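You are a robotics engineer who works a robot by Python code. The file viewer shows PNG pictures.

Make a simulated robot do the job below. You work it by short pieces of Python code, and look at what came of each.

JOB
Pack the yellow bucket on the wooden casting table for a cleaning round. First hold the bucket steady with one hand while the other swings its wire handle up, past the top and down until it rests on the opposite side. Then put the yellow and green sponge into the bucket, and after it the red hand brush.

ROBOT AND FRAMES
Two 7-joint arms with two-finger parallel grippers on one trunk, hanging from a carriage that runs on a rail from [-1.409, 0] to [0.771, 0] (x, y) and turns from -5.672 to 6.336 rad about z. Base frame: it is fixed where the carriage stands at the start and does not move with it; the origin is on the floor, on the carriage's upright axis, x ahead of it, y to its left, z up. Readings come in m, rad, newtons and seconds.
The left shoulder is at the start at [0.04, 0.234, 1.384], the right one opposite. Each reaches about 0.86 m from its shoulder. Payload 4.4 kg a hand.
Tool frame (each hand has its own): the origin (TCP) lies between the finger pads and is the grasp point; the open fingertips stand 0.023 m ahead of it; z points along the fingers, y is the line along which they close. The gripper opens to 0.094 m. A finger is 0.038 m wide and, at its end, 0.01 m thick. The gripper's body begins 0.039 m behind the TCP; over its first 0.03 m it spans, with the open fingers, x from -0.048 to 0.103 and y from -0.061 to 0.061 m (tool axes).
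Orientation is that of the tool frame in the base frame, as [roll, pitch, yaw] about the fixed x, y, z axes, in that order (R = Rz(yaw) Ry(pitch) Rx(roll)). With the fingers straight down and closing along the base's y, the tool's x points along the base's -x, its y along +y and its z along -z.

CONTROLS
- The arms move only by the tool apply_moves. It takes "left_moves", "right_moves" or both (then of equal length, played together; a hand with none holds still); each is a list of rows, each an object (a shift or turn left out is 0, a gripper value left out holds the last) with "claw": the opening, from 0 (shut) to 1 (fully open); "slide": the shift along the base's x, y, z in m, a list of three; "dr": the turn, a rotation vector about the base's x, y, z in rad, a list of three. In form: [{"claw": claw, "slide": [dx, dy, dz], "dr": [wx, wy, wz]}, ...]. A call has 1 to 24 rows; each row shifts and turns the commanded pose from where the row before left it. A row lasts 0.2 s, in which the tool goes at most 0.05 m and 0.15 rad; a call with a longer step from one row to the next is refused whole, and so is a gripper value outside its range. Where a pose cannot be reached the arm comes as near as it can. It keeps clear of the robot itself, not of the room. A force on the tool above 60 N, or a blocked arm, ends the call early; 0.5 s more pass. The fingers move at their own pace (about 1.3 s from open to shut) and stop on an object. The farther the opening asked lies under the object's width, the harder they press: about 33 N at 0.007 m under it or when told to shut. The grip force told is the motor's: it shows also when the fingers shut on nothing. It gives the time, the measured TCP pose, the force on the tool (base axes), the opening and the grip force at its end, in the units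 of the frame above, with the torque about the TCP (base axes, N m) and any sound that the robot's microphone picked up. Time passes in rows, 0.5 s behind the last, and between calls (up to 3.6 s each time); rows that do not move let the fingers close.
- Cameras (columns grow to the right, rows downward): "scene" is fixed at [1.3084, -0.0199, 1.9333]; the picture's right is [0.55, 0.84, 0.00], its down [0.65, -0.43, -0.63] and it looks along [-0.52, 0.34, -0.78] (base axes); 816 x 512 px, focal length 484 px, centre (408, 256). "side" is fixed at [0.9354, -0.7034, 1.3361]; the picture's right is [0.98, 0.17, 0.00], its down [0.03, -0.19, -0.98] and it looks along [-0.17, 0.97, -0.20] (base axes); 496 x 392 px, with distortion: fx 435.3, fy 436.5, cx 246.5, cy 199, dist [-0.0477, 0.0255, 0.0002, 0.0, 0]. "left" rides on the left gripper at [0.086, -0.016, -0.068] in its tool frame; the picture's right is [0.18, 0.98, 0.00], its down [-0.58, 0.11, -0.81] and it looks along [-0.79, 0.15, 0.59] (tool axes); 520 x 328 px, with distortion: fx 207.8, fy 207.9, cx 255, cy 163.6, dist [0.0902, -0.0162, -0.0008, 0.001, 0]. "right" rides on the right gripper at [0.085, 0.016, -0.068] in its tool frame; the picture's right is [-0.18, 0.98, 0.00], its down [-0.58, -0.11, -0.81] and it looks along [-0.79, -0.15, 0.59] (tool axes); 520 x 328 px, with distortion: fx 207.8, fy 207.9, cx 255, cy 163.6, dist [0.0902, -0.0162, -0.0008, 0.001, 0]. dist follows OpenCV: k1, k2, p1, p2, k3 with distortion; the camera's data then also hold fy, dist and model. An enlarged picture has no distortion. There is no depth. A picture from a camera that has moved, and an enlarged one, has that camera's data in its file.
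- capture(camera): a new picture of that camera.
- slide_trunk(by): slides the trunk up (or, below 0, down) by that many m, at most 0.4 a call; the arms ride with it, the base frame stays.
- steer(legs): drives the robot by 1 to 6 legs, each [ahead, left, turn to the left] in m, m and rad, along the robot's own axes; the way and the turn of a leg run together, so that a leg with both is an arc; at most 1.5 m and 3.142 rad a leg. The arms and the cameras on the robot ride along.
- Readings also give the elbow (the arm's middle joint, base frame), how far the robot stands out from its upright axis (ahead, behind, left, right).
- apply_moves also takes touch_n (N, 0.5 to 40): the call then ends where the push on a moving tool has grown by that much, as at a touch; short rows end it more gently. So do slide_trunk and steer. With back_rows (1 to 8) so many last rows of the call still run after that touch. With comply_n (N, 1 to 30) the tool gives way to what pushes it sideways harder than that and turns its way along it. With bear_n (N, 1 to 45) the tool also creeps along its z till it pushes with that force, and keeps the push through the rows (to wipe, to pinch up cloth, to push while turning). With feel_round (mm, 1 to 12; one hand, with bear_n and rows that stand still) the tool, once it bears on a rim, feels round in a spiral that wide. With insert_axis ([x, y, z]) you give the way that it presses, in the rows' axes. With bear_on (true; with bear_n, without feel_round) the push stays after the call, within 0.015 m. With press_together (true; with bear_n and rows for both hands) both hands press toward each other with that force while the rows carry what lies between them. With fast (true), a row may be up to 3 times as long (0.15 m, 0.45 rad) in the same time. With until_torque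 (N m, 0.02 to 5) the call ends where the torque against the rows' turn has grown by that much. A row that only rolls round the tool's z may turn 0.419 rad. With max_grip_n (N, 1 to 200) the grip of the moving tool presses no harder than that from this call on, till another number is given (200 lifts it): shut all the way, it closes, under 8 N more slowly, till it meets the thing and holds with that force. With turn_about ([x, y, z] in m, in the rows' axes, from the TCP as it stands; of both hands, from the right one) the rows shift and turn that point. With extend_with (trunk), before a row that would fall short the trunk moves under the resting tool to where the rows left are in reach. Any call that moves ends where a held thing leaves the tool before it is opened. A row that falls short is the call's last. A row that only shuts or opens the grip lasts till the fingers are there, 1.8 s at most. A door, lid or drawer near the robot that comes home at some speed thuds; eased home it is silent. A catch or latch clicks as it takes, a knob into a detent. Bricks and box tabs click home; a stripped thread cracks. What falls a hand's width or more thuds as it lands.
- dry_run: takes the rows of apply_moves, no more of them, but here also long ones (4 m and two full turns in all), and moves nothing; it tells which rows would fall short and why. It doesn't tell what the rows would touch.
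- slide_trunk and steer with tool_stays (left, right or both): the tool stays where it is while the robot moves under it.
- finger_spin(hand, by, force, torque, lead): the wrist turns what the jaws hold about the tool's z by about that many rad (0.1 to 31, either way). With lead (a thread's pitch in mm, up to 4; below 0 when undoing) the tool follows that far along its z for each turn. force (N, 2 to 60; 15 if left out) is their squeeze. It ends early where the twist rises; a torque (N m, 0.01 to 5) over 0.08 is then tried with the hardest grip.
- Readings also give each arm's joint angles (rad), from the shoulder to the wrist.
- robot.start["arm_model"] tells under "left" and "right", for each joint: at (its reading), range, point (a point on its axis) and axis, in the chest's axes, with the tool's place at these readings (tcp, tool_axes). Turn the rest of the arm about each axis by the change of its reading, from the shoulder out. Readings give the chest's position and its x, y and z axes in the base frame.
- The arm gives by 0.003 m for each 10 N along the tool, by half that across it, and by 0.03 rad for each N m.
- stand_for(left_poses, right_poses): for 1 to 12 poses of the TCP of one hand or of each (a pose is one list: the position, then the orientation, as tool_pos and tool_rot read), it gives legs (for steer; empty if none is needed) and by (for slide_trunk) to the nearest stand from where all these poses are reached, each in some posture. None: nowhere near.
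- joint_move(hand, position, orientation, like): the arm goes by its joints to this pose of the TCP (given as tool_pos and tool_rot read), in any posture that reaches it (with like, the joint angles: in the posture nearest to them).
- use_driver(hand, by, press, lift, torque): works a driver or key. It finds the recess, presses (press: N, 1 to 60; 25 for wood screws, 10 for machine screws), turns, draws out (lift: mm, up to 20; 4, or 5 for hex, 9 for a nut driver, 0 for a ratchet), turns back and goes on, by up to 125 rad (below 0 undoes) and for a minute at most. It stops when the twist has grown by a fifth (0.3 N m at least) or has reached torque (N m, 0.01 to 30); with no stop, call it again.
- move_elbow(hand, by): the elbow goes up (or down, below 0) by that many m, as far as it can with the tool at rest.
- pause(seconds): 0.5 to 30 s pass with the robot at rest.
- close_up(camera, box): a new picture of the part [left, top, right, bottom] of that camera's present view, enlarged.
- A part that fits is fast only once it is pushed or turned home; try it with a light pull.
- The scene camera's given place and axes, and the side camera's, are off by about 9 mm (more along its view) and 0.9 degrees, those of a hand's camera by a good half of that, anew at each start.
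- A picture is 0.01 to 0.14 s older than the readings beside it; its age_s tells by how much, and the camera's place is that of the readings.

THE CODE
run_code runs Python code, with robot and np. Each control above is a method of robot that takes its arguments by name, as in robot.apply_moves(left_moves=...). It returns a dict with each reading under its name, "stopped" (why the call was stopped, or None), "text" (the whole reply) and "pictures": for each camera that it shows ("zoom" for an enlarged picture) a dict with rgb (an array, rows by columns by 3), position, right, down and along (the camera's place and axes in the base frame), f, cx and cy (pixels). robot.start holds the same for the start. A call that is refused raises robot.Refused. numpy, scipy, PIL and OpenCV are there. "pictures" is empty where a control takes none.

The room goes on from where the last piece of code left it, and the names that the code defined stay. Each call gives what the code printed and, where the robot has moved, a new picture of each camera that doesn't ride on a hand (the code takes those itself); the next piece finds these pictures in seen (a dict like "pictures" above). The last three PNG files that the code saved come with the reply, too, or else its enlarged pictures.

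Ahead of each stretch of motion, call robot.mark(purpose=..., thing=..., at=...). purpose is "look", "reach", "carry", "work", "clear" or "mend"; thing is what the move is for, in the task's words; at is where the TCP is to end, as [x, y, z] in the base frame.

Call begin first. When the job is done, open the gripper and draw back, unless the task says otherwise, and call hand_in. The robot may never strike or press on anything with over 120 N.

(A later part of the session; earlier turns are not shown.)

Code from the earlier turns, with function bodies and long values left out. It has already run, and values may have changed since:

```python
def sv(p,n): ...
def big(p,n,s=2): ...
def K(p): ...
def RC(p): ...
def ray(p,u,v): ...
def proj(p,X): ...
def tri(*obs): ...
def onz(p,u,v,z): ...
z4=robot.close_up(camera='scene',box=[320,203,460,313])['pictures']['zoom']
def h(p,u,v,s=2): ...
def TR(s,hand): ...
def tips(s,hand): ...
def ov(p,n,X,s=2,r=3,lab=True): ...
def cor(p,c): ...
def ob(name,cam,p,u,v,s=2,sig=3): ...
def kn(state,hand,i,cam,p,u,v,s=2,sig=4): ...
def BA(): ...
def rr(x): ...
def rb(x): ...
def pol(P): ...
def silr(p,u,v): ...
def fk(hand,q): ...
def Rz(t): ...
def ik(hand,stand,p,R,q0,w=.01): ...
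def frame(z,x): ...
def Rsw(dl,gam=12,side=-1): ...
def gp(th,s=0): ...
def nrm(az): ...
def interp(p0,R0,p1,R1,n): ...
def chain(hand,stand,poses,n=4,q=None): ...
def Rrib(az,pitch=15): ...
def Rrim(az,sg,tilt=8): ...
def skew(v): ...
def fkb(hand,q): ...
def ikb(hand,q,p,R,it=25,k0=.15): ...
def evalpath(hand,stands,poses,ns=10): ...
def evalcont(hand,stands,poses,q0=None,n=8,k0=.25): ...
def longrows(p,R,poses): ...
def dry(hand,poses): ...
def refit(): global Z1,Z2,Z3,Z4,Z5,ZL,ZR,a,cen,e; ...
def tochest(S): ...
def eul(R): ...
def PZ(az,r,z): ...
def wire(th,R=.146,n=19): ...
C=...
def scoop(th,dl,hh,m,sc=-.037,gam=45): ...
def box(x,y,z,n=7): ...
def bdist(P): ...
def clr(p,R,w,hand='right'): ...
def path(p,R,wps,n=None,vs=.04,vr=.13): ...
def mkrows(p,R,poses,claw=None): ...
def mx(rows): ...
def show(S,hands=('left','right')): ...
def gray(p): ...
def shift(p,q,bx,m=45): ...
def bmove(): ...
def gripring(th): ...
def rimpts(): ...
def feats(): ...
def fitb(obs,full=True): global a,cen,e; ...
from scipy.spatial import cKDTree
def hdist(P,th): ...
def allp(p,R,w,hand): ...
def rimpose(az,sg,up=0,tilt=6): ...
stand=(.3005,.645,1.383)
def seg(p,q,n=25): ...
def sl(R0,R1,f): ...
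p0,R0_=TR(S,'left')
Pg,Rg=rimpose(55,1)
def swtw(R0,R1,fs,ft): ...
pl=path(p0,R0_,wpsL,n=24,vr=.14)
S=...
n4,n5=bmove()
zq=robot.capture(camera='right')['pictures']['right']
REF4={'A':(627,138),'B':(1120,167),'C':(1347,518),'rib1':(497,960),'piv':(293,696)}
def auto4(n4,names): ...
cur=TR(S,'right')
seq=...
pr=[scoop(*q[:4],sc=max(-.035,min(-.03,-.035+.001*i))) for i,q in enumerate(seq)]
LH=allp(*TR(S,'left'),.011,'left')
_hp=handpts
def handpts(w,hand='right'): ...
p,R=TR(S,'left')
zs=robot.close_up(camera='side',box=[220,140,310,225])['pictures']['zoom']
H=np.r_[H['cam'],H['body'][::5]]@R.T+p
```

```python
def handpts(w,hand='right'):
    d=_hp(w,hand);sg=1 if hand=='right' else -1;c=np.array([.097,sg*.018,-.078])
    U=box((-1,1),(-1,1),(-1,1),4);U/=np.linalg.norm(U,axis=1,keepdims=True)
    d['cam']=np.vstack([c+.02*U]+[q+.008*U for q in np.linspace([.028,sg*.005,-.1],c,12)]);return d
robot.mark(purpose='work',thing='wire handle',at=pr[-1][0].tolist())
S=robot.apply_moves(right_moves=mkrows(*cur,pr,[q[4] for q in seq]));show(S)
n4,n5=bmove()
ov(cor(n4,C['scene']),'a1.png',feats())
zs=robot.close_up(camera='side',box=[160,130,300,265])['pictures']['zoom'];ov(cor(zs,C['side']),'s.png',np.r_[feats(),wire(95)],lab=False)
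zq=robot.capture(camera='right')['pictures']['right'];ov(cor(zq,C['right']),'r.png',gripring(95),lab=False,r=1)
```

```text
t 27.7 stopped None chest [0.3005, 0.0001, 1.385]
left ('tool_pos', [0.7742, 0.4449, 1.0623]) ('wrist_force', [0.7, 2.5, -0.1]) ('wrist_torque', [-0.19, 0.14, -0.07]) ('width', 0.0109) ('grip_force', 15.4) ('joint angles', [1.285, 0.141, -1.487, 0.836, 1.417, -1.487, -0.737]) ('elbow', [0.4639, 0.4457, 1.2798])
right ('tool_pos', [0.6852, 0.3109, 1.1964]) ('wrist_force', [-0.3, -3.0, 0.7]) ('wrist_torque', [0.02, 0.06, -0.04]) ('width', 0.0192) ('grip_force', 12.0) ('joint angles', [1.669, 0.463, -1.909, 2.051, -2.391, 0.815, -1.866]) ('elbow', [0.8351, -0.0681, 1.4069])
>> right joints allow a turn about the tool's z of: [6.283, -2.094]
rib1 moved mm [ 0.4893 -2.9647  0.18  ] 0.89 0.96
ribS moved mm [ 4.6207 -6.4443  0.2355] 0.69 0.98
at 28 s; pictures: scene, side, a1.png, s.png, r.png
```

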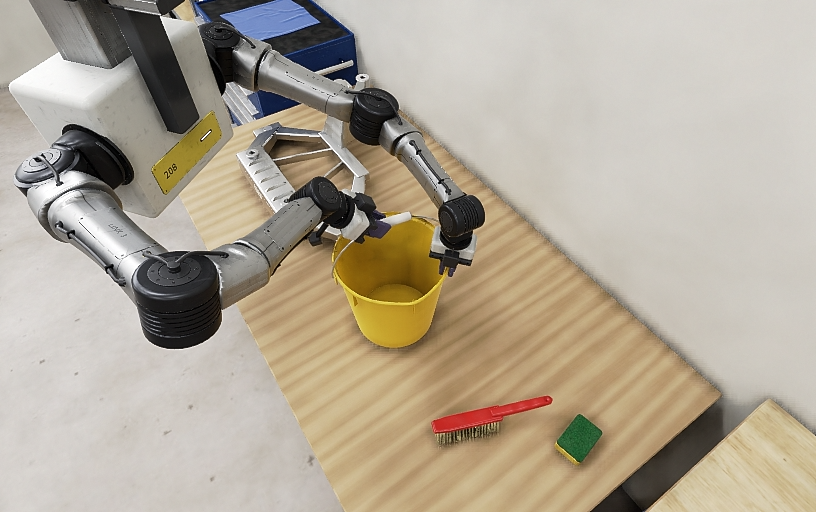

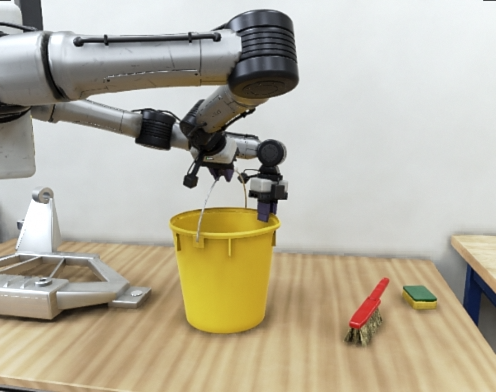

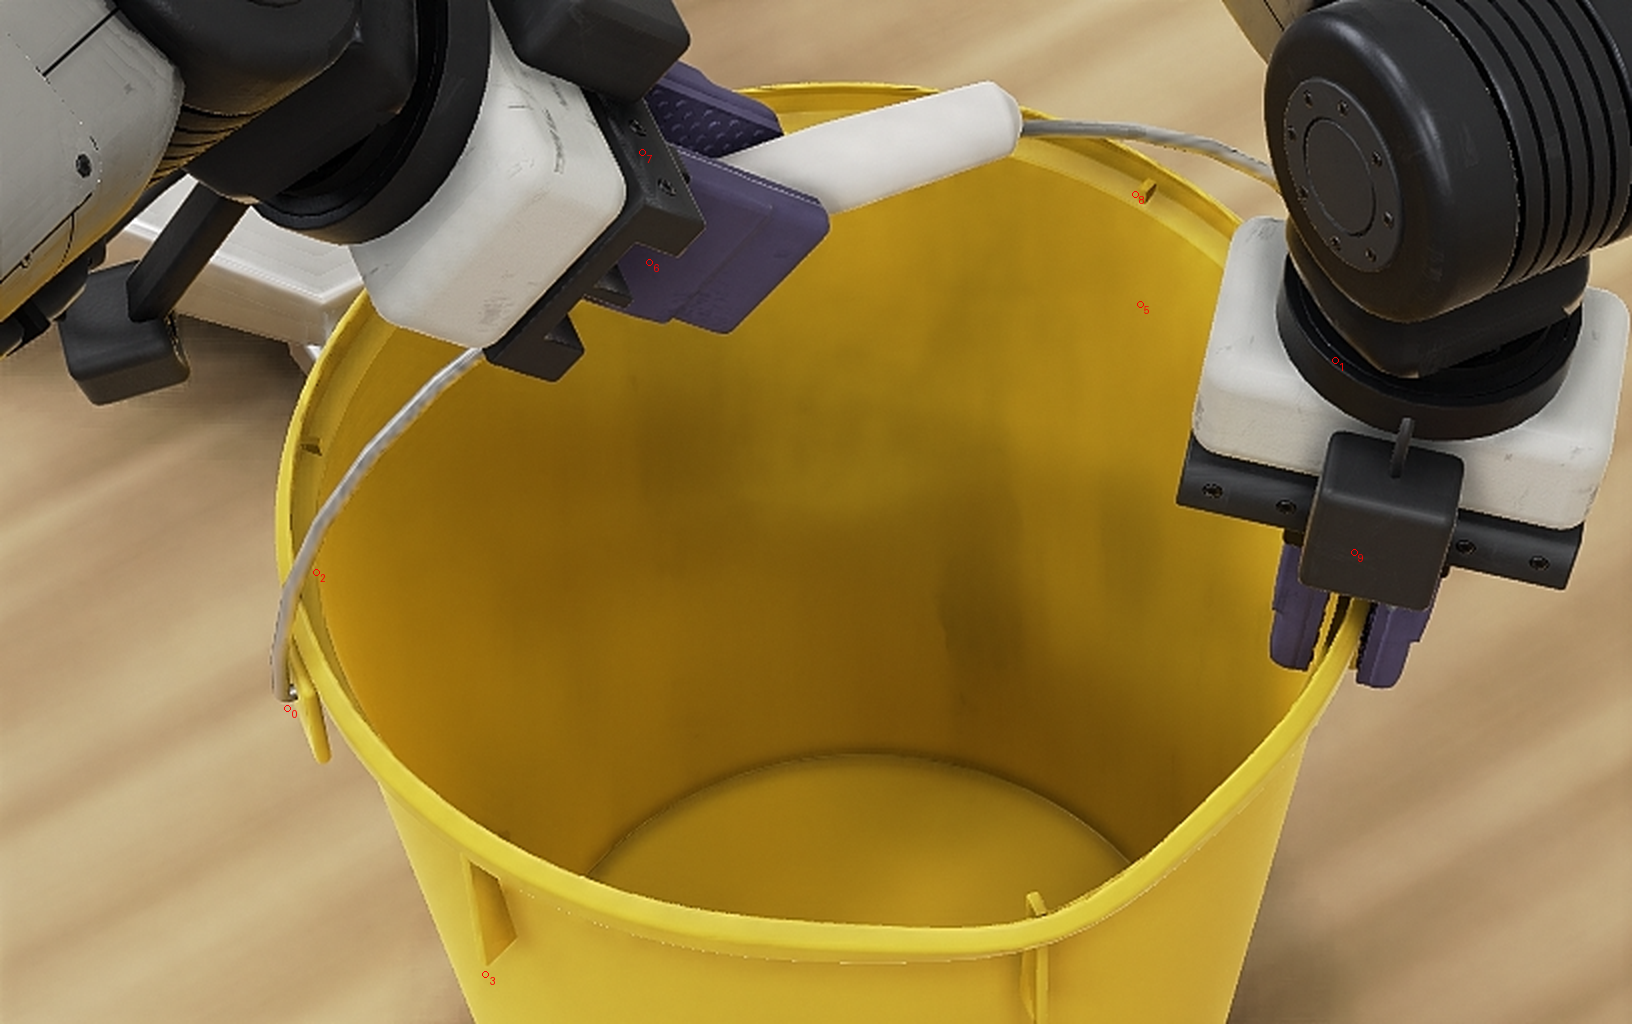

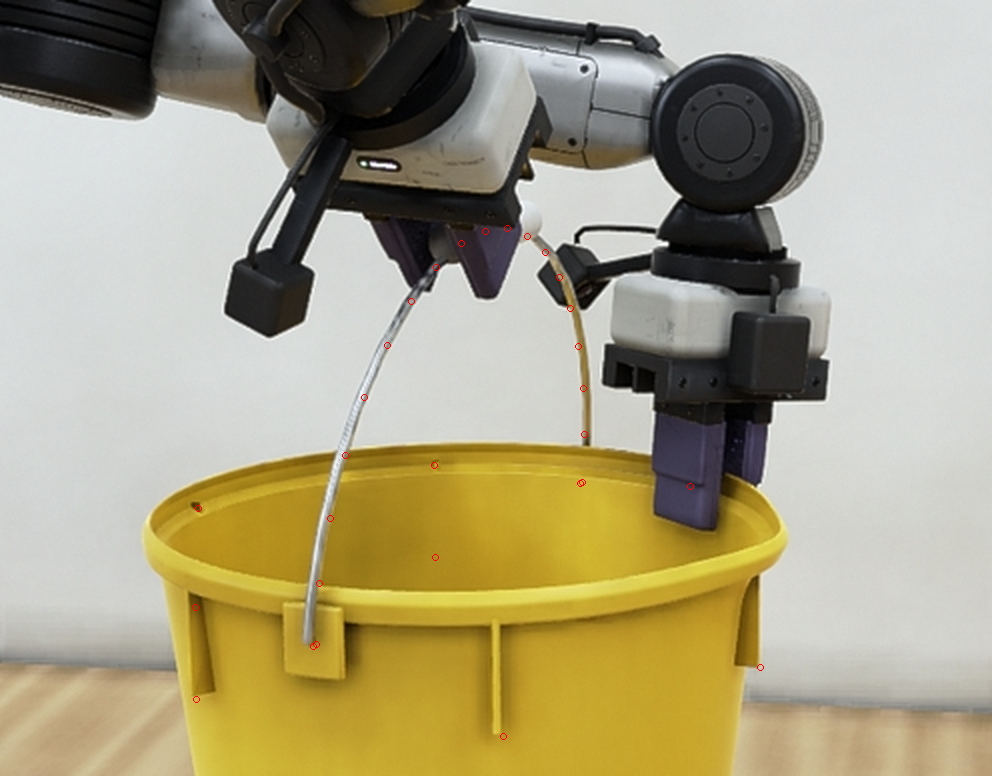

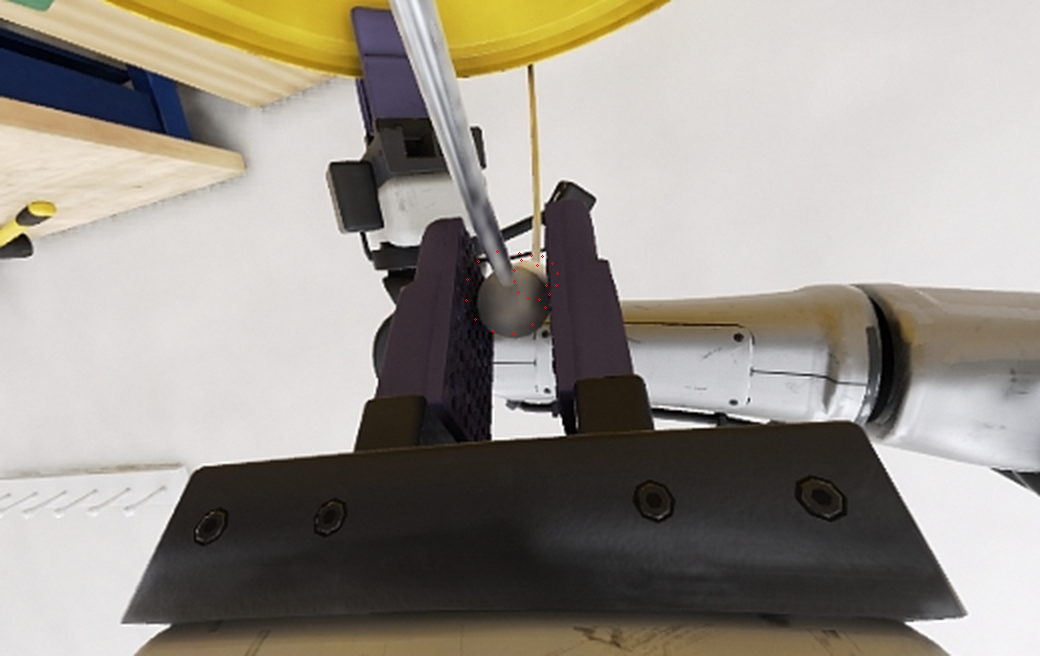

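```python
fitb([(n,'scene',n4,u,v) for n,u,v in [('B',1148,189),('piv',293,694),('rib1',487,964)]]+[(n,'side',zs,u,v) for n,u,v in [('A',197,507),('B',437,465),('piv',311,641),('rib1',497,733),('ribS',757,666)]])
p0,R0_=TR(S,'left');az0=pol(p0)[1];print(pol(p0))
A2=129
wpsL=[(p0-.028*R0_[:,2],R0_),(PZ(68,.18,1.102),Rrim(68,1,7)),(PZ(92,.2,1.102),Rrim(92,1,9)),(PZ(116,.175,1.104),Rrim(116,1,7)),rimpose(A2,1,.034),rimpose(A2,1)]
pl=path(p0,R0_,wpsL,n=16,vs=.025,vr=.14);q=np.array(S['left_joint angles']);print(mx(mkrows(p0,R0_,pl)));RH=allp(*TR(S,'right'),.02,'right')
for p,R in pl:
    q,er,J=ik('left',stand,p,R,q);H=allp(p,R,.034,'left');FA=np.r_[seg(J[3],J[4]),seg(J[4],J[5])]
    print(p.round(3),q.round(2),round(er,3),J[3].round(3),min(clr(p,R,.034,'left').values()),round(1000*hdist(H,95.5).min()),round(1000*cKDTree(RH).query(H)[0].min()),round(1000*hdist(FA,95.5).min()))
dry('left',pl)
```

```text
shift mm [ 5.4364 -0.6225  0.0786] rot deg [-0.0042 -0.1439 -2.4648] res 0.7685997129131295
[ 0.135  55.8662  0.0758  0.1117  1.0623]
(16, np.float64(0.029), np.float64(0.121))
[0.775 0.445 1.074] [ 1.3   0.15 -1.47  0.86  1.42 -1.51 -0.72] 0.0 [0.465 0.45  1.285] 11.5 17 86 84
[0.776 0.447 1.09 ] [ 1.32  0.16 -1.47  0.88  1.43 -1.54 -0.72] 0.0 [0.465 0.453 1.293] 14.9 17 86 98
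[0.777 0.465 1.098] [ 1.33  0.16 -1.45  0.83  1.44 -1.54 -0.69] 0.0 [0.466 0.454 1.298] 12.4 16 102 111
[0.777 0.493 1.102] [ 1.35  0.15 -1.44  0.71  1.45 -1.54 -0.71] 0.0 [0.469 0.452 1.304] 19.6 23 127 127
[0.773 0.513 1.102] [ 1.35  0.15 -1.43  0.66  1.45 -1.54 -0.67] 0.0 [0.468 0.453 1.305] 28.6 30 145 137
[0.755 0.531 1.102] [ 1.34  0.23 -1.42  0.73  1.46 -1.54 -0.55] 0.0 [0.448 0.474 1.302] 34.9 24 157 149
[0.73  0.544 1.102] [ 1.32  0.33 -1.4   0.87  1.47 -1.54 -0.4 ] 0.0 [0.419 0.498 1.298] 38.7 26 167 161
[0.708 0.548 1.102] [ 1.3   0.42 -1.39  1.    1.48 -1.53 -0.24] 0.0 [0.391 0.517 1.294] 38.0 25 169 165
[0.684 0.544 1.103] [ 1.28  0.51 -1.38  1.16  1.47 -1.52 -0.05] 0.0 [0.36  0.534 1.291] 33.0 23 162 164
[0.659 0.536 1.103] [ 1.26  0.59 -1.38  1.32  1.45 -1.5   0.14] 0.0 [0.331 0.547 1.288] 27.7 32 153 164
[0.639 0.524 1.104] [ 1.24  0.66 -1.37  1.45  1.43 -1.49  0.33] 0.0 [0.309 0.555 1.286] 23.3 41 143 164
[0.626 0.507 1.103] [ 1.22  0.69 -1.37  1.55  1.41 -1.48  0.51] 0.0 [0.295 0.558 1.283] 18.7 43 128 159
[0.616 0.48  1.1  ] [ 1.2   0.7  -1.37  1.66  1.37 -1.48  0.7 ] 0.0 [0.289 0.559 1.278] 17.3 45 106 149
[0.615 0.471 1.091] [ 1.18  0.7  -1.38  1.68  1.34 -1.46  0.78] 0.0 [0.288 0.557 1.272] 13.8 45 99 140
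[0.615 0.47  1.073] [ 1.16  0.69 -1.39  1.66  1.32 -1.44  0.77] 0.0 [0.289 0.554 1.264] 10.0 43 100 130
[0.616 0.47  1.063] [ 1.14  0.68 -1.4   1.65  1.31 -1.42  0.77] 0.0 [0.29  0.552 1.26 ] 10.5 42 102 124
left every row is in reach
at 28 s; pictures: scene, side
```

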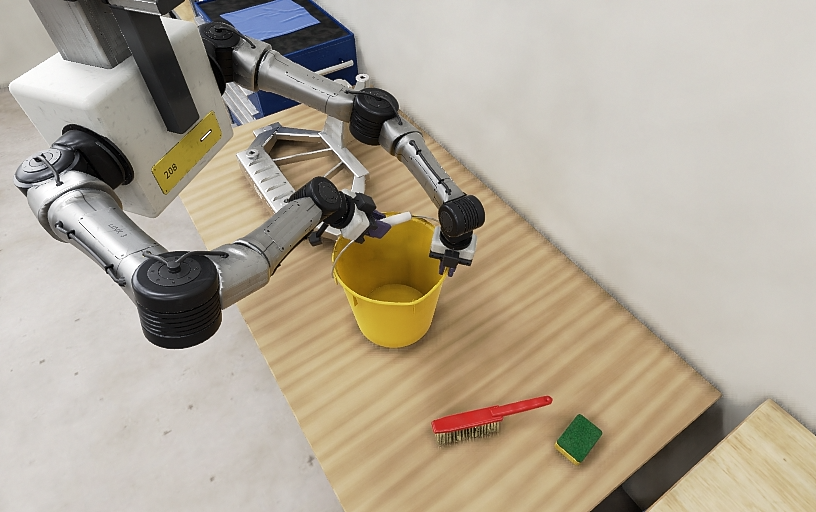

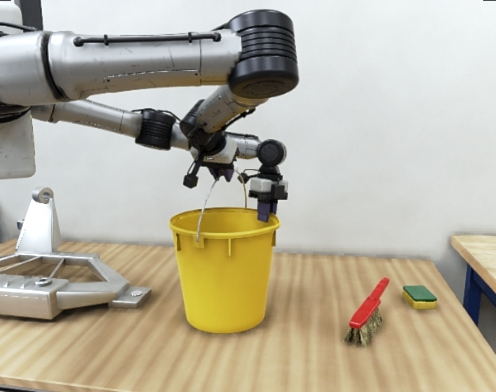

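```python
pl2=[(p+.0008*nrm(A2)*(i>=11),R) for i,(p,R) in enumerate(pl)]
rows=[dict(claw=.034/.094)]+mkrows(p0,R0_,pl2,[.034]*14+[.032,.024])+[dict(claw=0.)]*3
robot.mark(purpose='reach',thing='yellow bucket',at=pl2[-1][0].tolist())
S=robot.apply_moves(left_moves=rows,max_grip_n=15);show(S)
n4,n5=bmove()
ov(cor(n4,C['scene']),'a1.png',feats())
zs=robot.close_up(camera='side',box=[160,130,300,265])['pictures']['zoom'];ov(cor(zs,C['side']),'s.png',np.r_[feats(),wire(95)],lab=False)
```

```text
t 33.7 stopped None chest [0.3005, 0.0002, 1.3846]
left ('tool_pos', [0.6143, 0.4716, 1.064]) ('wrist_force', [-1.0, -0.6, -0.2]) ('wrist_torque', [-0.12, -0.15, -0.02]) ('width', 0.0122) ('grip_force', 12.7) ('joint angles', [1.175, 0.691, -1.447, 1.644, 1.33, -1.389, 0.773]) ('elbow', [0.2893, 0.5576, 1.2656])
right ('tool_pos', [0.6856, 0.3134, 1.1954]) ('wrist_force', [0.0, -0.7, 2.5]) ('wrist_torque', [0.06, 0.0, 0.04]) ('width', 0.0192) ('grip_force', 11.9) ('joint angles', [1.669, 0.459, -1.909, 2.049, -2.395, 0.817, -1.866]) ('elbow', [0.8336, -0.0656, 1.4075])
>> left_mean force: [-0.16, -0.35, 0.56]
>> right_mean force: [0.07, -0.25, 2.28]
>> left joints allow a turn about the tool's z of: [3.665, -2.269]
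rib1 moved mm [-0.5244 -1.5517 -0.1422] 0.88 0.94
ribS moved mm [ 3.7325 -4.7836  0.0696] 0.73 0.99
at 34 s; pictures: scene, side, a1.png, s.png
```

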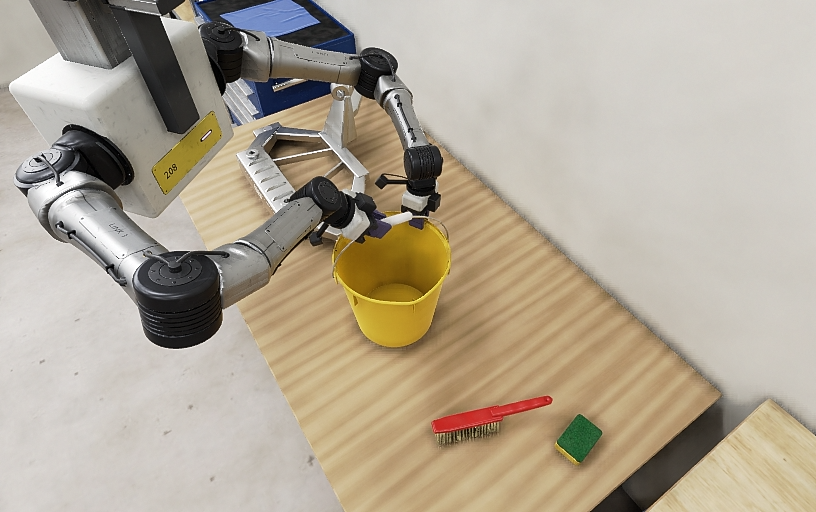

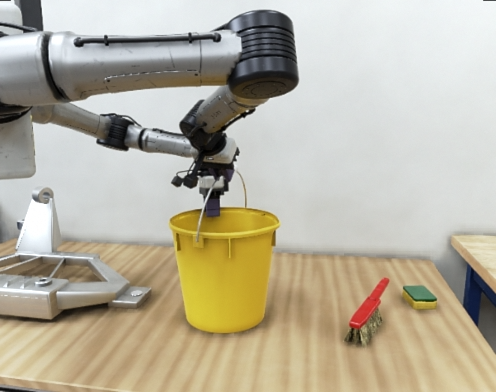

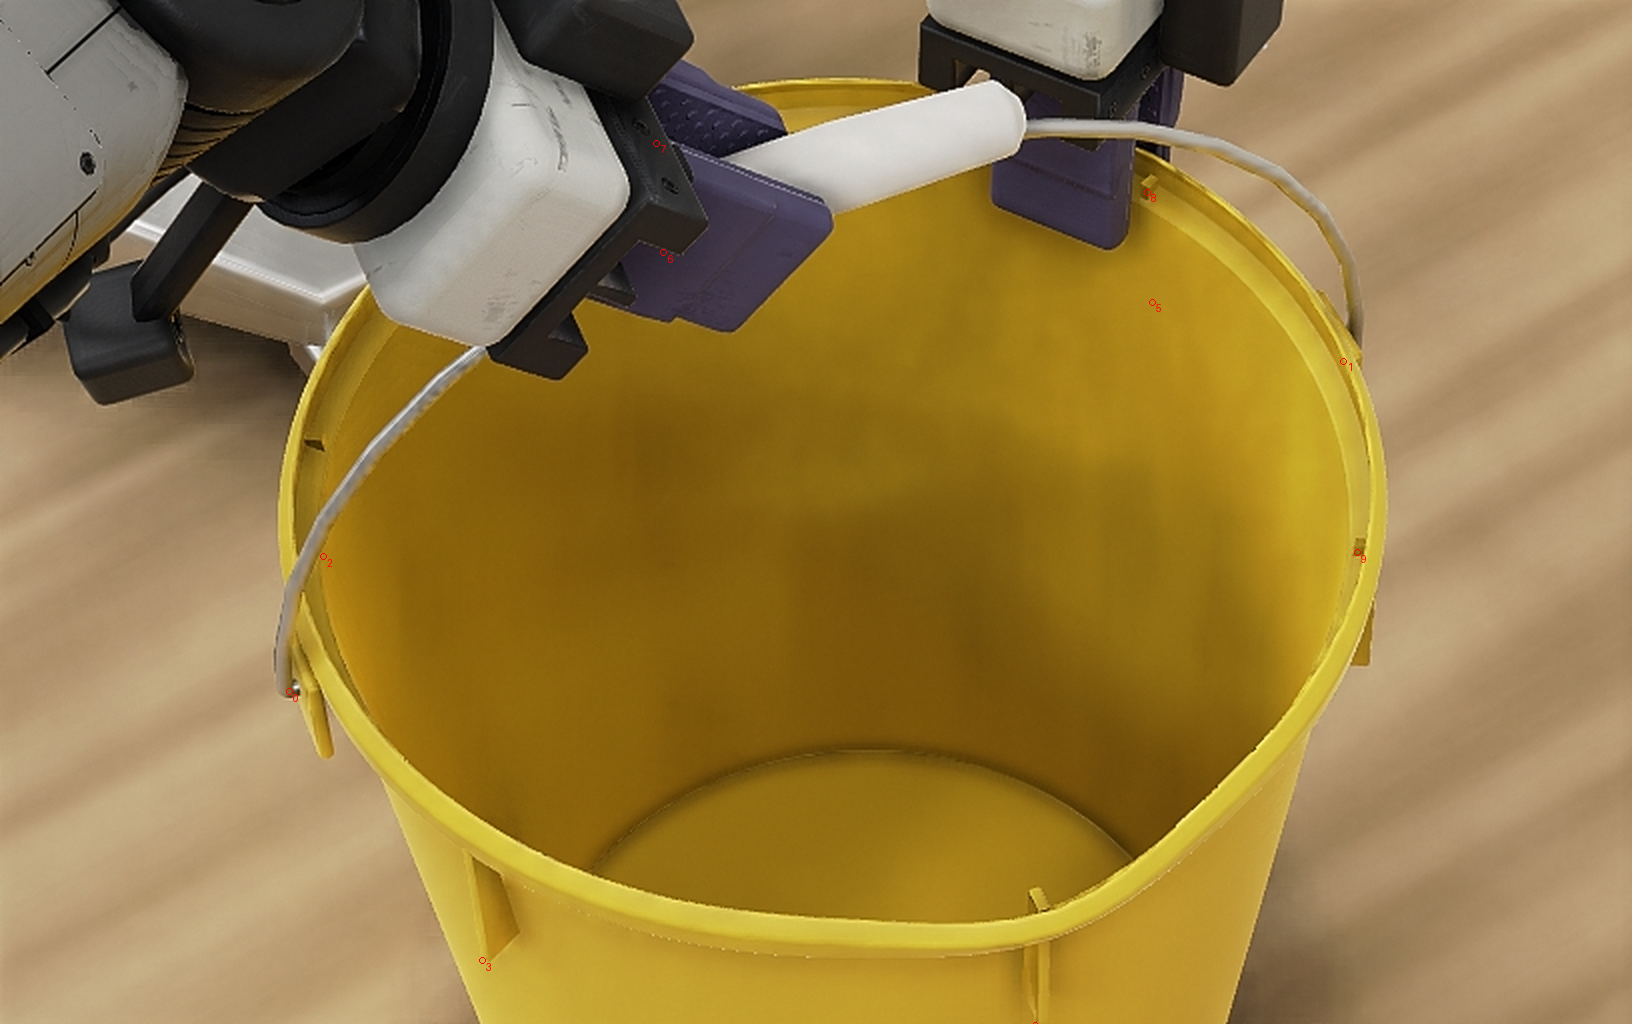

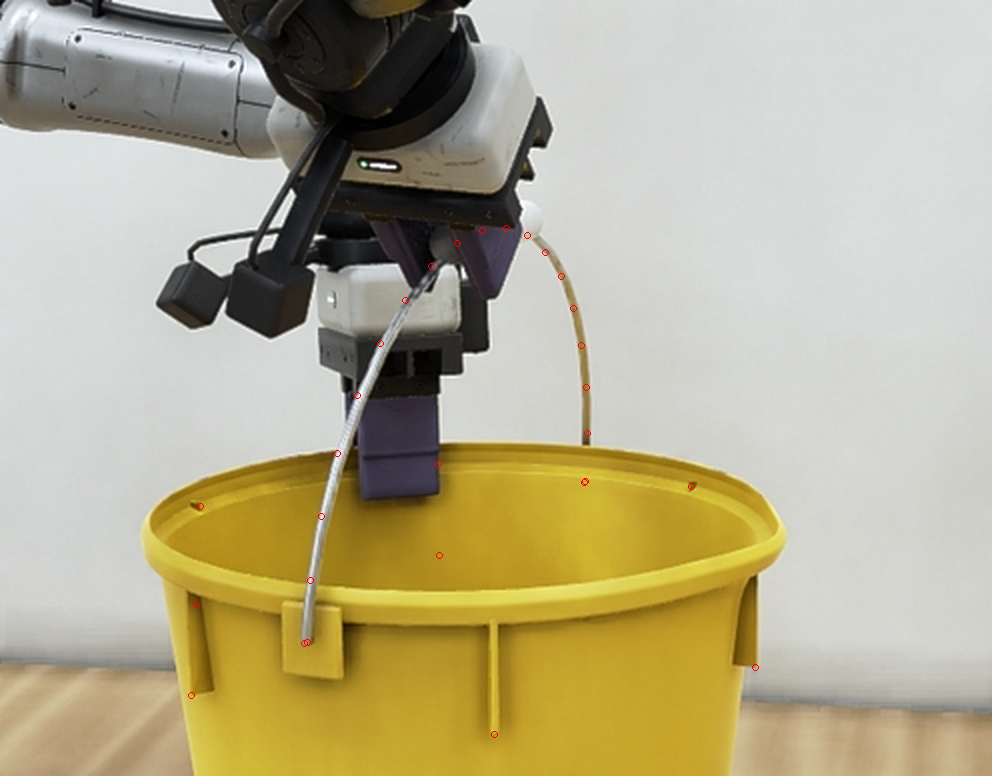

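```python
fitb([(n,'scene',n4,u,v) for n,u,v in [('B',1149,185),('C',1359,548),('piv',295,690),('rib1',489,958)]]+[(n,'side',zs,u,v) for n,u,v in [('A',197,507),('C',692,486),('piv',310,641),('rib1',495,733),('ribS',756,666)]])
cur=TR(S,'right');print(cur[0],scoop(95.5,93,.023,0,-.03)[0])
seq=[(99,95,.023,0,-.03,.0165),(106,99,.023,0,-.03,.0165),(115,104.5,.0225,0,-.03,.0165),(124,110,.022,0,-.03,.0165),(133,115,.022,0,-.03,.024),(141,119.5,.021,0,-.031,.03),(148,123.5,.018,-.002,-.033,.036),(154,127,.014,-.005,-.035,.04),(158,129,.012,-.008,-.037,.04),(160,130,.0115,-.0105,-.037,.04)]
pr=[scoop(*q[:5]) for q in seq];cl=[min(clr(*q,s_[5]).values()) for q,s_ in zip(pr,seq)];print(cl,mx(mkrows(*cur,pr)))
d=robot.dry_run(right_moves=longrows(*cur,pr+[scoop(184,137,.012,-.015)]));print(d['text'])
if 'every row is in reach' in d['text'] and min(cl)>6:
    robot.mark(purpose='work',thing='wire handle',at=pr[-1][0].tolist())
    S=robot.apply_moves(right_moves=mkrows(*cur,pr,[q[5] for q in seq]));show(S)
    n4,n5=bmove()
    ov(cor(n4,C['scene']),'a1.png',feats())
    zs=robot.close_up(camera='side',box=[160,150,320,275])['pictures']['zoom'];ov(cor(zs,C['side']),'s.png',np.r_[feats(),wire(160)],lab=False)
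    zq=robot.capture(camera='right')['pictures']['right'];ov(cor(zq,C['right']),'r.png',gripring(160),lab=False,r=1)
```

```text
shift mm [4.6858 0.4467 0.0072] rot deg [ 0.0598 -0.0469 -2.5518] res 0.9700217773412874
[0.6856 0.3134 1.1954] [0.6834 0.3171 1.1932]
[np.float64(98.2), np.float64(95.9), np.float64(91.5), np.float64(82.5), np.float64(60.3), np.float64(40.5), np.float64(25.9), np.float64(17.2), np.float64(13.3), np.float64(11.0)] (10, np.float64(0.023), np.float64(0.096))
every row is in reach
t 36.3 stopped None chest [0.3005, 0.0002, 1.3851]
left ('tool_pos', [0.6141, 0.4717, 1.064]) ('wrist_force', [-0.1, -0.3, 0.2]) ('wrist_torque', [-0.24, 0.05, 0.05]) ('width', 0.0122) ('grip_force', 12.8) ('joint angles', [1.169, 0.691, -1.442, 1.642, 1.326, -1.393, 0.768]) ('elbow', [0.2906, 0.5562, 1.2679])
right ('tool_pos', [0.8032, 0.2853, 1.1116]) ('wrist_force', [1.0, 0.5, -0.6]) ('wrist_torque', [0.04, -0.01, -0.03]) ('width', 0.0398) ('grip_force', 0.1) ('joint angles', [1.171, 0.686, -1.508, 1.618, -1.276, 0.51, -3.009]) ('elbow', [0.8313, -0.1635, 1.2669])
>> right joints allow a turn about the tool's z of: [6.283, 0.0]
rib1 moved mm [ 0.6986 -9.5995  2.3656] 0.27 0.95
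ribS lost [nan nan] [3.7717 3.9854]
at 36 s; pictures: scene, side, a1.png, s.png, r.png
```

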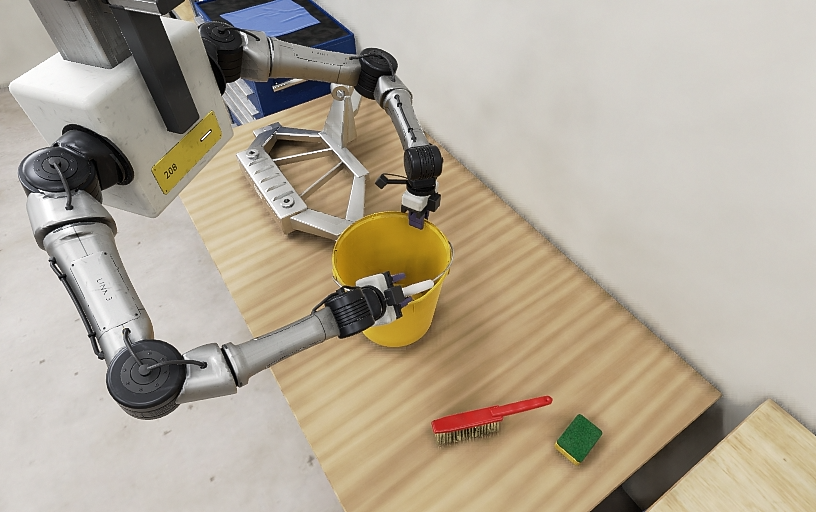

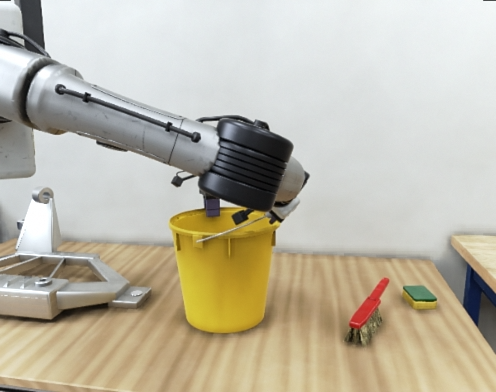

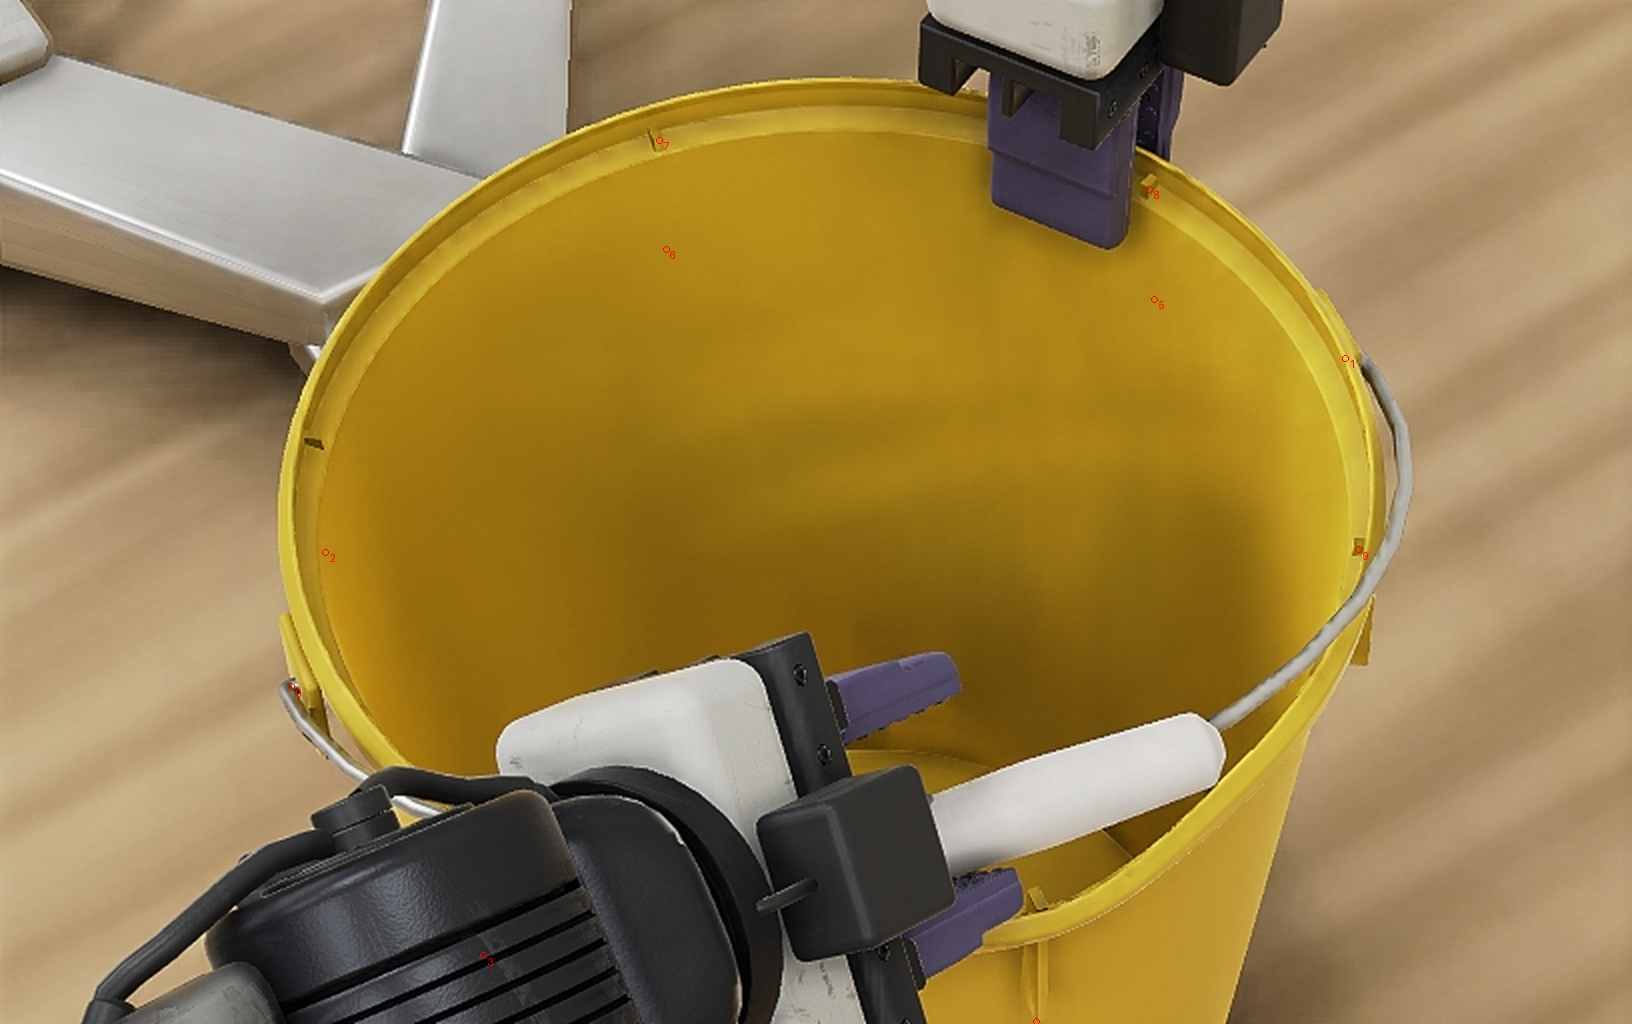

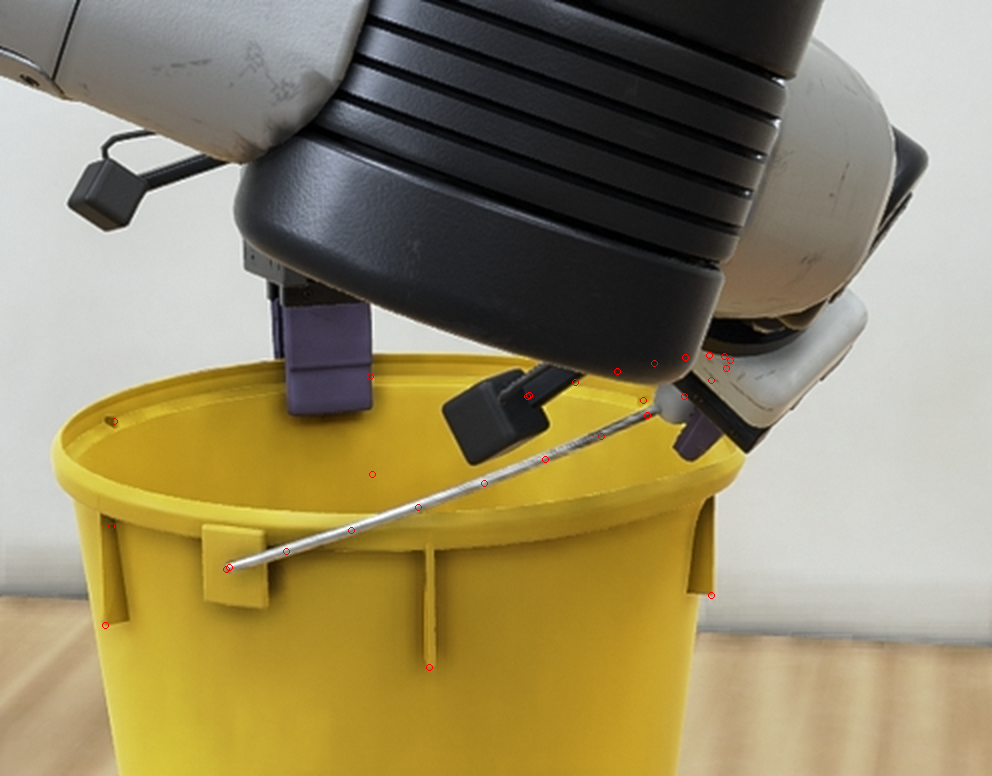

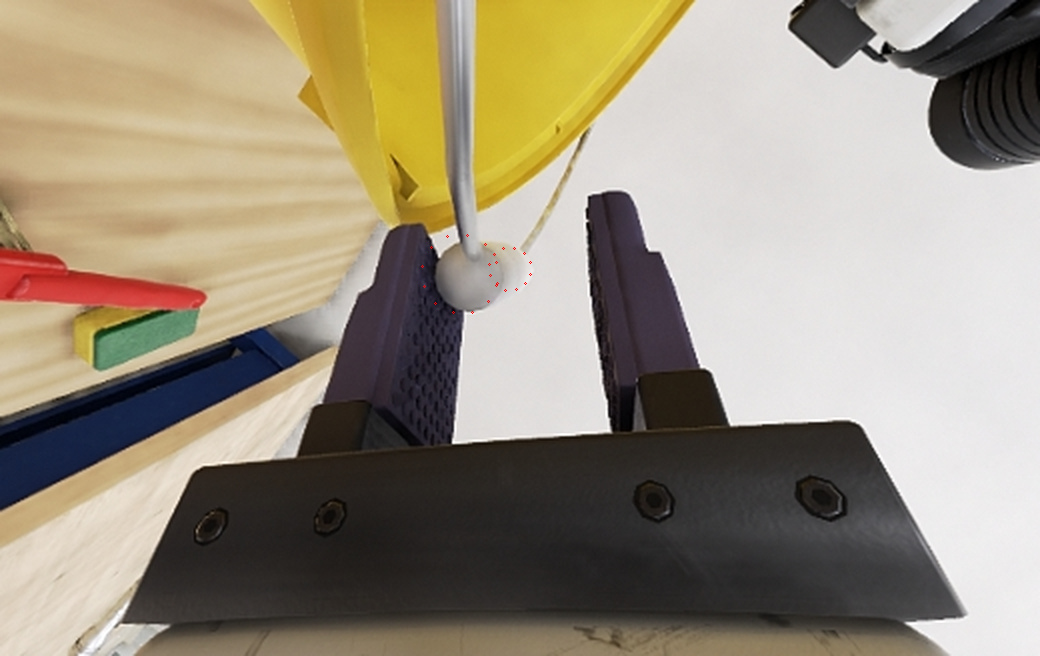

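```python
cur=TR(S,'right');print(cur[0],scoop(160,130,.0115,-.0105,-.037)[0])
seq=[(162,130.5,.011,-.0105,-.038,.046),(165,131,.0105,-.0115,-.038,.052),(169,132,.0105,-.014,-.038,.058),(173,132.5,.0105,-.017,-.038,.064),(177,133,.011,-.020,-.038,.064),(180,133,.012,-.0225,-.038,.064),(183,133,.012,-.0225,-.038,.064),(185,133,.012,-.0225,-.038,.064),(186.5,133,.012,-.0225,-.038,.064)]
pr=[scoop(*q[:5]) for q in seq];cl=[min(clr(*q,.019-2*s_[3]).values()) for q,s_ in zip(pr,seq)];print(cl,mx(mkrows(*cur,pr)))
print([round(1000*hdist(np.r_[handpts(.06)['cam'],handpts(.06)['body']]@q[1].T+q[0],min(182,s_[0])).min()) for q,s_ in zip(pr,seq)])
d=robot.dry_run(right_moves=longrows(*cur,pr));print(d['text'])
if 'every row is in reach' in d['text'] and min(cl)>3:
    robot.mark(purpose='work',thing='wire handle',at=pr[-1][0].tolist())
    S=robot.apply_moves(right_moves=mkrows(*cur,pr,[q[5] for q in seq]));show(S)
    n4,n5=bmove()
    ov(cor(n4,C['scene']),'a1.png',feats())
    zs=robot.close_up(camera='side',box=[160,150,320,275])['pictures']['zoom'];ov(cor(zs,C['side']),'s.png',np.r_[feats(),wire(182)],lab=False)
    zq=robot.capture(camera='right')['pictures']['right'];ov(cor(zq,C['right']),'r.png',gripring(182),lab=False,r=1)
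```

```text
[0.8032 0.2853 1.1116] [0.8034 0.2846 1.1137]
[np.float64(9.2), np.float64(6.0), np.float64(5.4), np.float64(7.7), np.float64(12.3), np.float64(16.1), np.float64(18.4), np.float64(14.5), np.float64(11.5)] (9, np.float64(0.008), np.float64(0.017))
[40, 41, 40, 40, 38, 37, 35, 31, 28]
right hand would fall short: row 4, 5, 7 (row 4: joint 7 at its end (1 is at the shoulder); short by 0.007 m and 0.0 rad; another posture of the arm reaches the last pose; with extend_with the robot looks for a place from which the rows are in reach)
at 36 s; pictures: scene, side
```

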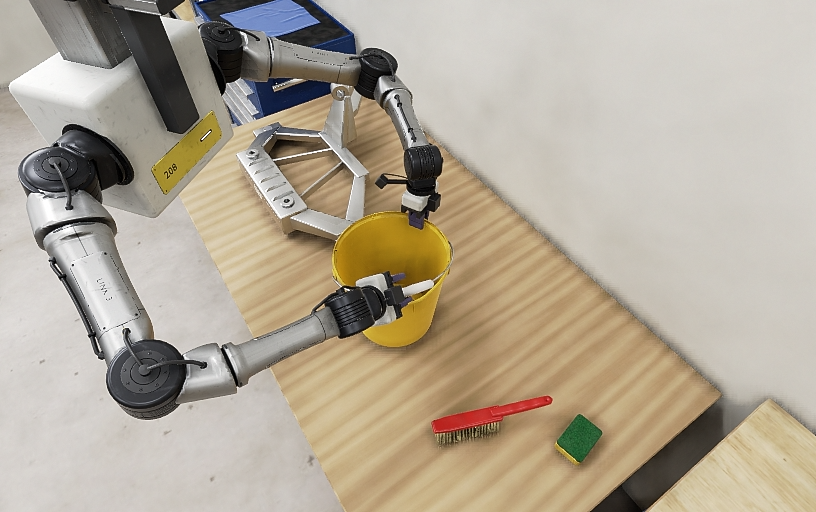

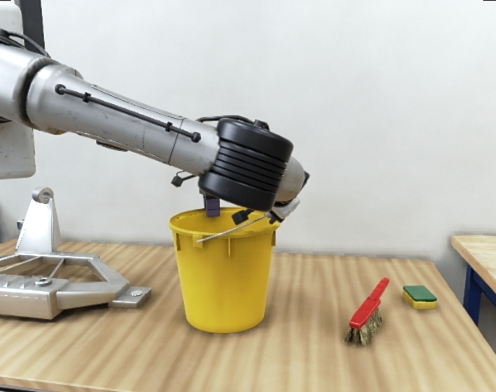

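```python
q0=np.array(S['right_joint angles'])
for dl,g in [(130,45),(126,45),(122,45),(130,38),(126,38),(130,52),(126,52)]:
    pr=[scoop(s_[0],130+(dl-130)*min(1,(i+1)/5),*s_[2:5],gam=45+(g-45)*min(1,(i+1)/5)) for i,s_ in enumerate(seq)]
    q=q0
    for p,R in pr:q,er,J=ik('right',stand,p,R,q)
    print(dl,g,q.round(2),J[3].round(2),robot.dry_run(right_moves=longrows(*cur,pr))['text'][:150],min(min(clr(*q,.019-2*s_[3]).values()) for q,s_ in zip(pr,seq)))
```

```text
130 45 [ 0.88  0.62 -1.2   1.58 -1.57  0.64 -2.95] [ 0.79 -0.17  1.19] right hand would fall short: row 5, 7 (row 5: joint 7 at its end (1 is at the shoulder); short by 0.005 m and 0.0 rad; another posture of the arm reac 5.8
126 45 [ 0.96  0.64 -1.32  1.58 -1.57  0.57 -2.95] [ 0.8  -0.16  1.21] every row is in reach 6.4
122 45 [ 1.03  0.65 -1.43  1.59 -1.59  0.52 -2.94] [ 0.81 -0.16  1.22] every row is in reach 6.9
130 38 [ 0.88  0.58 -1.14  1.54 -1.57  0.82 -2.95] [ 0.79 -0.15  1.18] right hand would fall short: row 4, 6, 7 (row 4: joint 7 at its end (1 is at the shoulder); short by 0.008 m and 0.017 rad; another posture of the arm 5.8
126 38 [ 0.96  0.6  -1.26  1.55 -1.57  0.75 -2.95] [ 0.8  -0.15  1.2 ] right hand would fall short: row 6, 7 (row 6: joint 7 at its end (1 is at the shoulder); short by 0.007 m and 0.0 rad; another posture of the arm reac 6.4
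130 52 [ 0.87  0.66 -1.26  1.61 -1.57  0.46 -2.95] [ 0.79 -0.18  1.19] right hand would fall short: row 8 (row 8: joint 7 at its end (1 is at the shoulder); short by 0.004 m and 0.0 rad; another posture of the arm reaches 5.8
126 52 [ 0.96  0.67 -1.39  1.61 -1.57  0.39 -2.95] [ 0.81 -0.17  1.21] every row is in reach 6.4
at 36 s; pictures: scene, side
```

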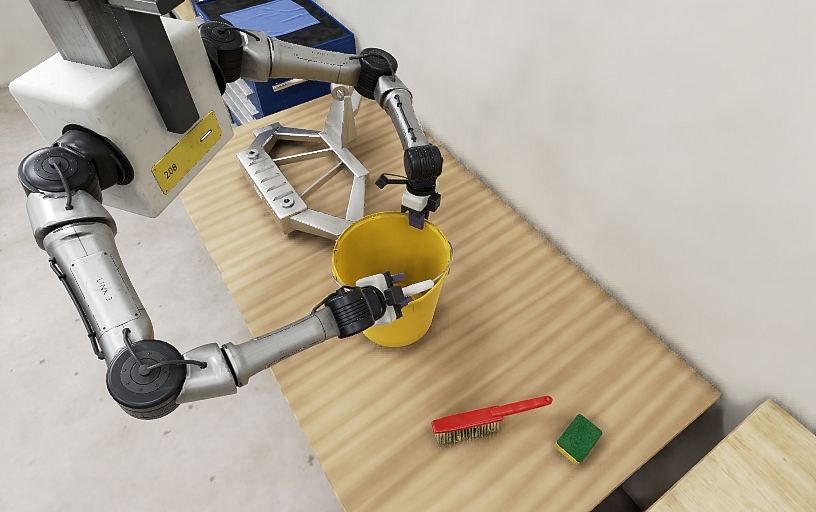

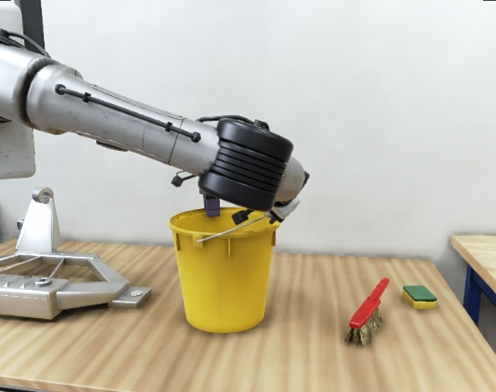

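```python
pr=[scoop(s_[0],130-6*min(1,(i+1)/5),*s_[2:5]) for i,s_ in enumerate(seq)]
d=robot.dry_run(right_moves=longrows(*cur,pr));print(d['text'])
if 'every row is in reach' in d['text']:
    robot.mark(purpose='work',thing='wire handle',at=pr[-1][0].tolist())
    S=robot.apply_moves(right_moves=mkrows(*cur,pr,[q[5] for q in seq]));show(S)
    n4,n5=bmove()
    ov(cor(n4,C['scene']),'a1.png',feats())
    zs=robot.close_up(camera='side',box=[160,150,320,275])['pictures']['zoom'];ov(cor(zs,C['side']),'s.png',np.r_[feats(),wire(182)],lab=False)
    zq=robot.capture(camera='right')['pictures']['right'];ov(cor(zq,C['right']),'r.png',gripring(182),lab=False,r=1)
```

```text
every row is in reach
t 38.5 stopped None chest [0.3003, 0.0003, 1.3851]
left ('tool_pos', [0.614, 0.4718, 1.0642]) ('wrist_force', [-1.0, 0.8, -0.7]) ('wrist_torque', [-0.16, 0.0, -0.11]) ('width', 0.0122) ('grip_force', 13.0) ('joint angles', [1.171, 0.691, -1.442, 1.644, 1.325, -1.393, 0.764]) ('elbow', [0.2931, 0.5543, 1.27])
right ('tool_pos', [0.7979, 0.2837, 1.0554]) ('wrist_force', [0.7, 0.1, 0.0]) ('wrist_torque', [-0.03, 0.01, 0.02]) ('width', 0.0639) ('grip_force', 0.1) ('joint angles', [1.121, 0.653, -1.571, 1.574, -1.417, 0.422, -3.016]) ('elbow', [0.822, -0.1536, 1.2468])
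>> right joints allow a turn about the tool's z of: [6.283, 0.0]
rib1 moved mm [ -0.8247 -20.7784   7.1243] 0.33 0.45
ribS lost [nan nan] [20.1163 30.1257]
at 38 s; pictures: scene, side, a1.png, s.png, r.png
```

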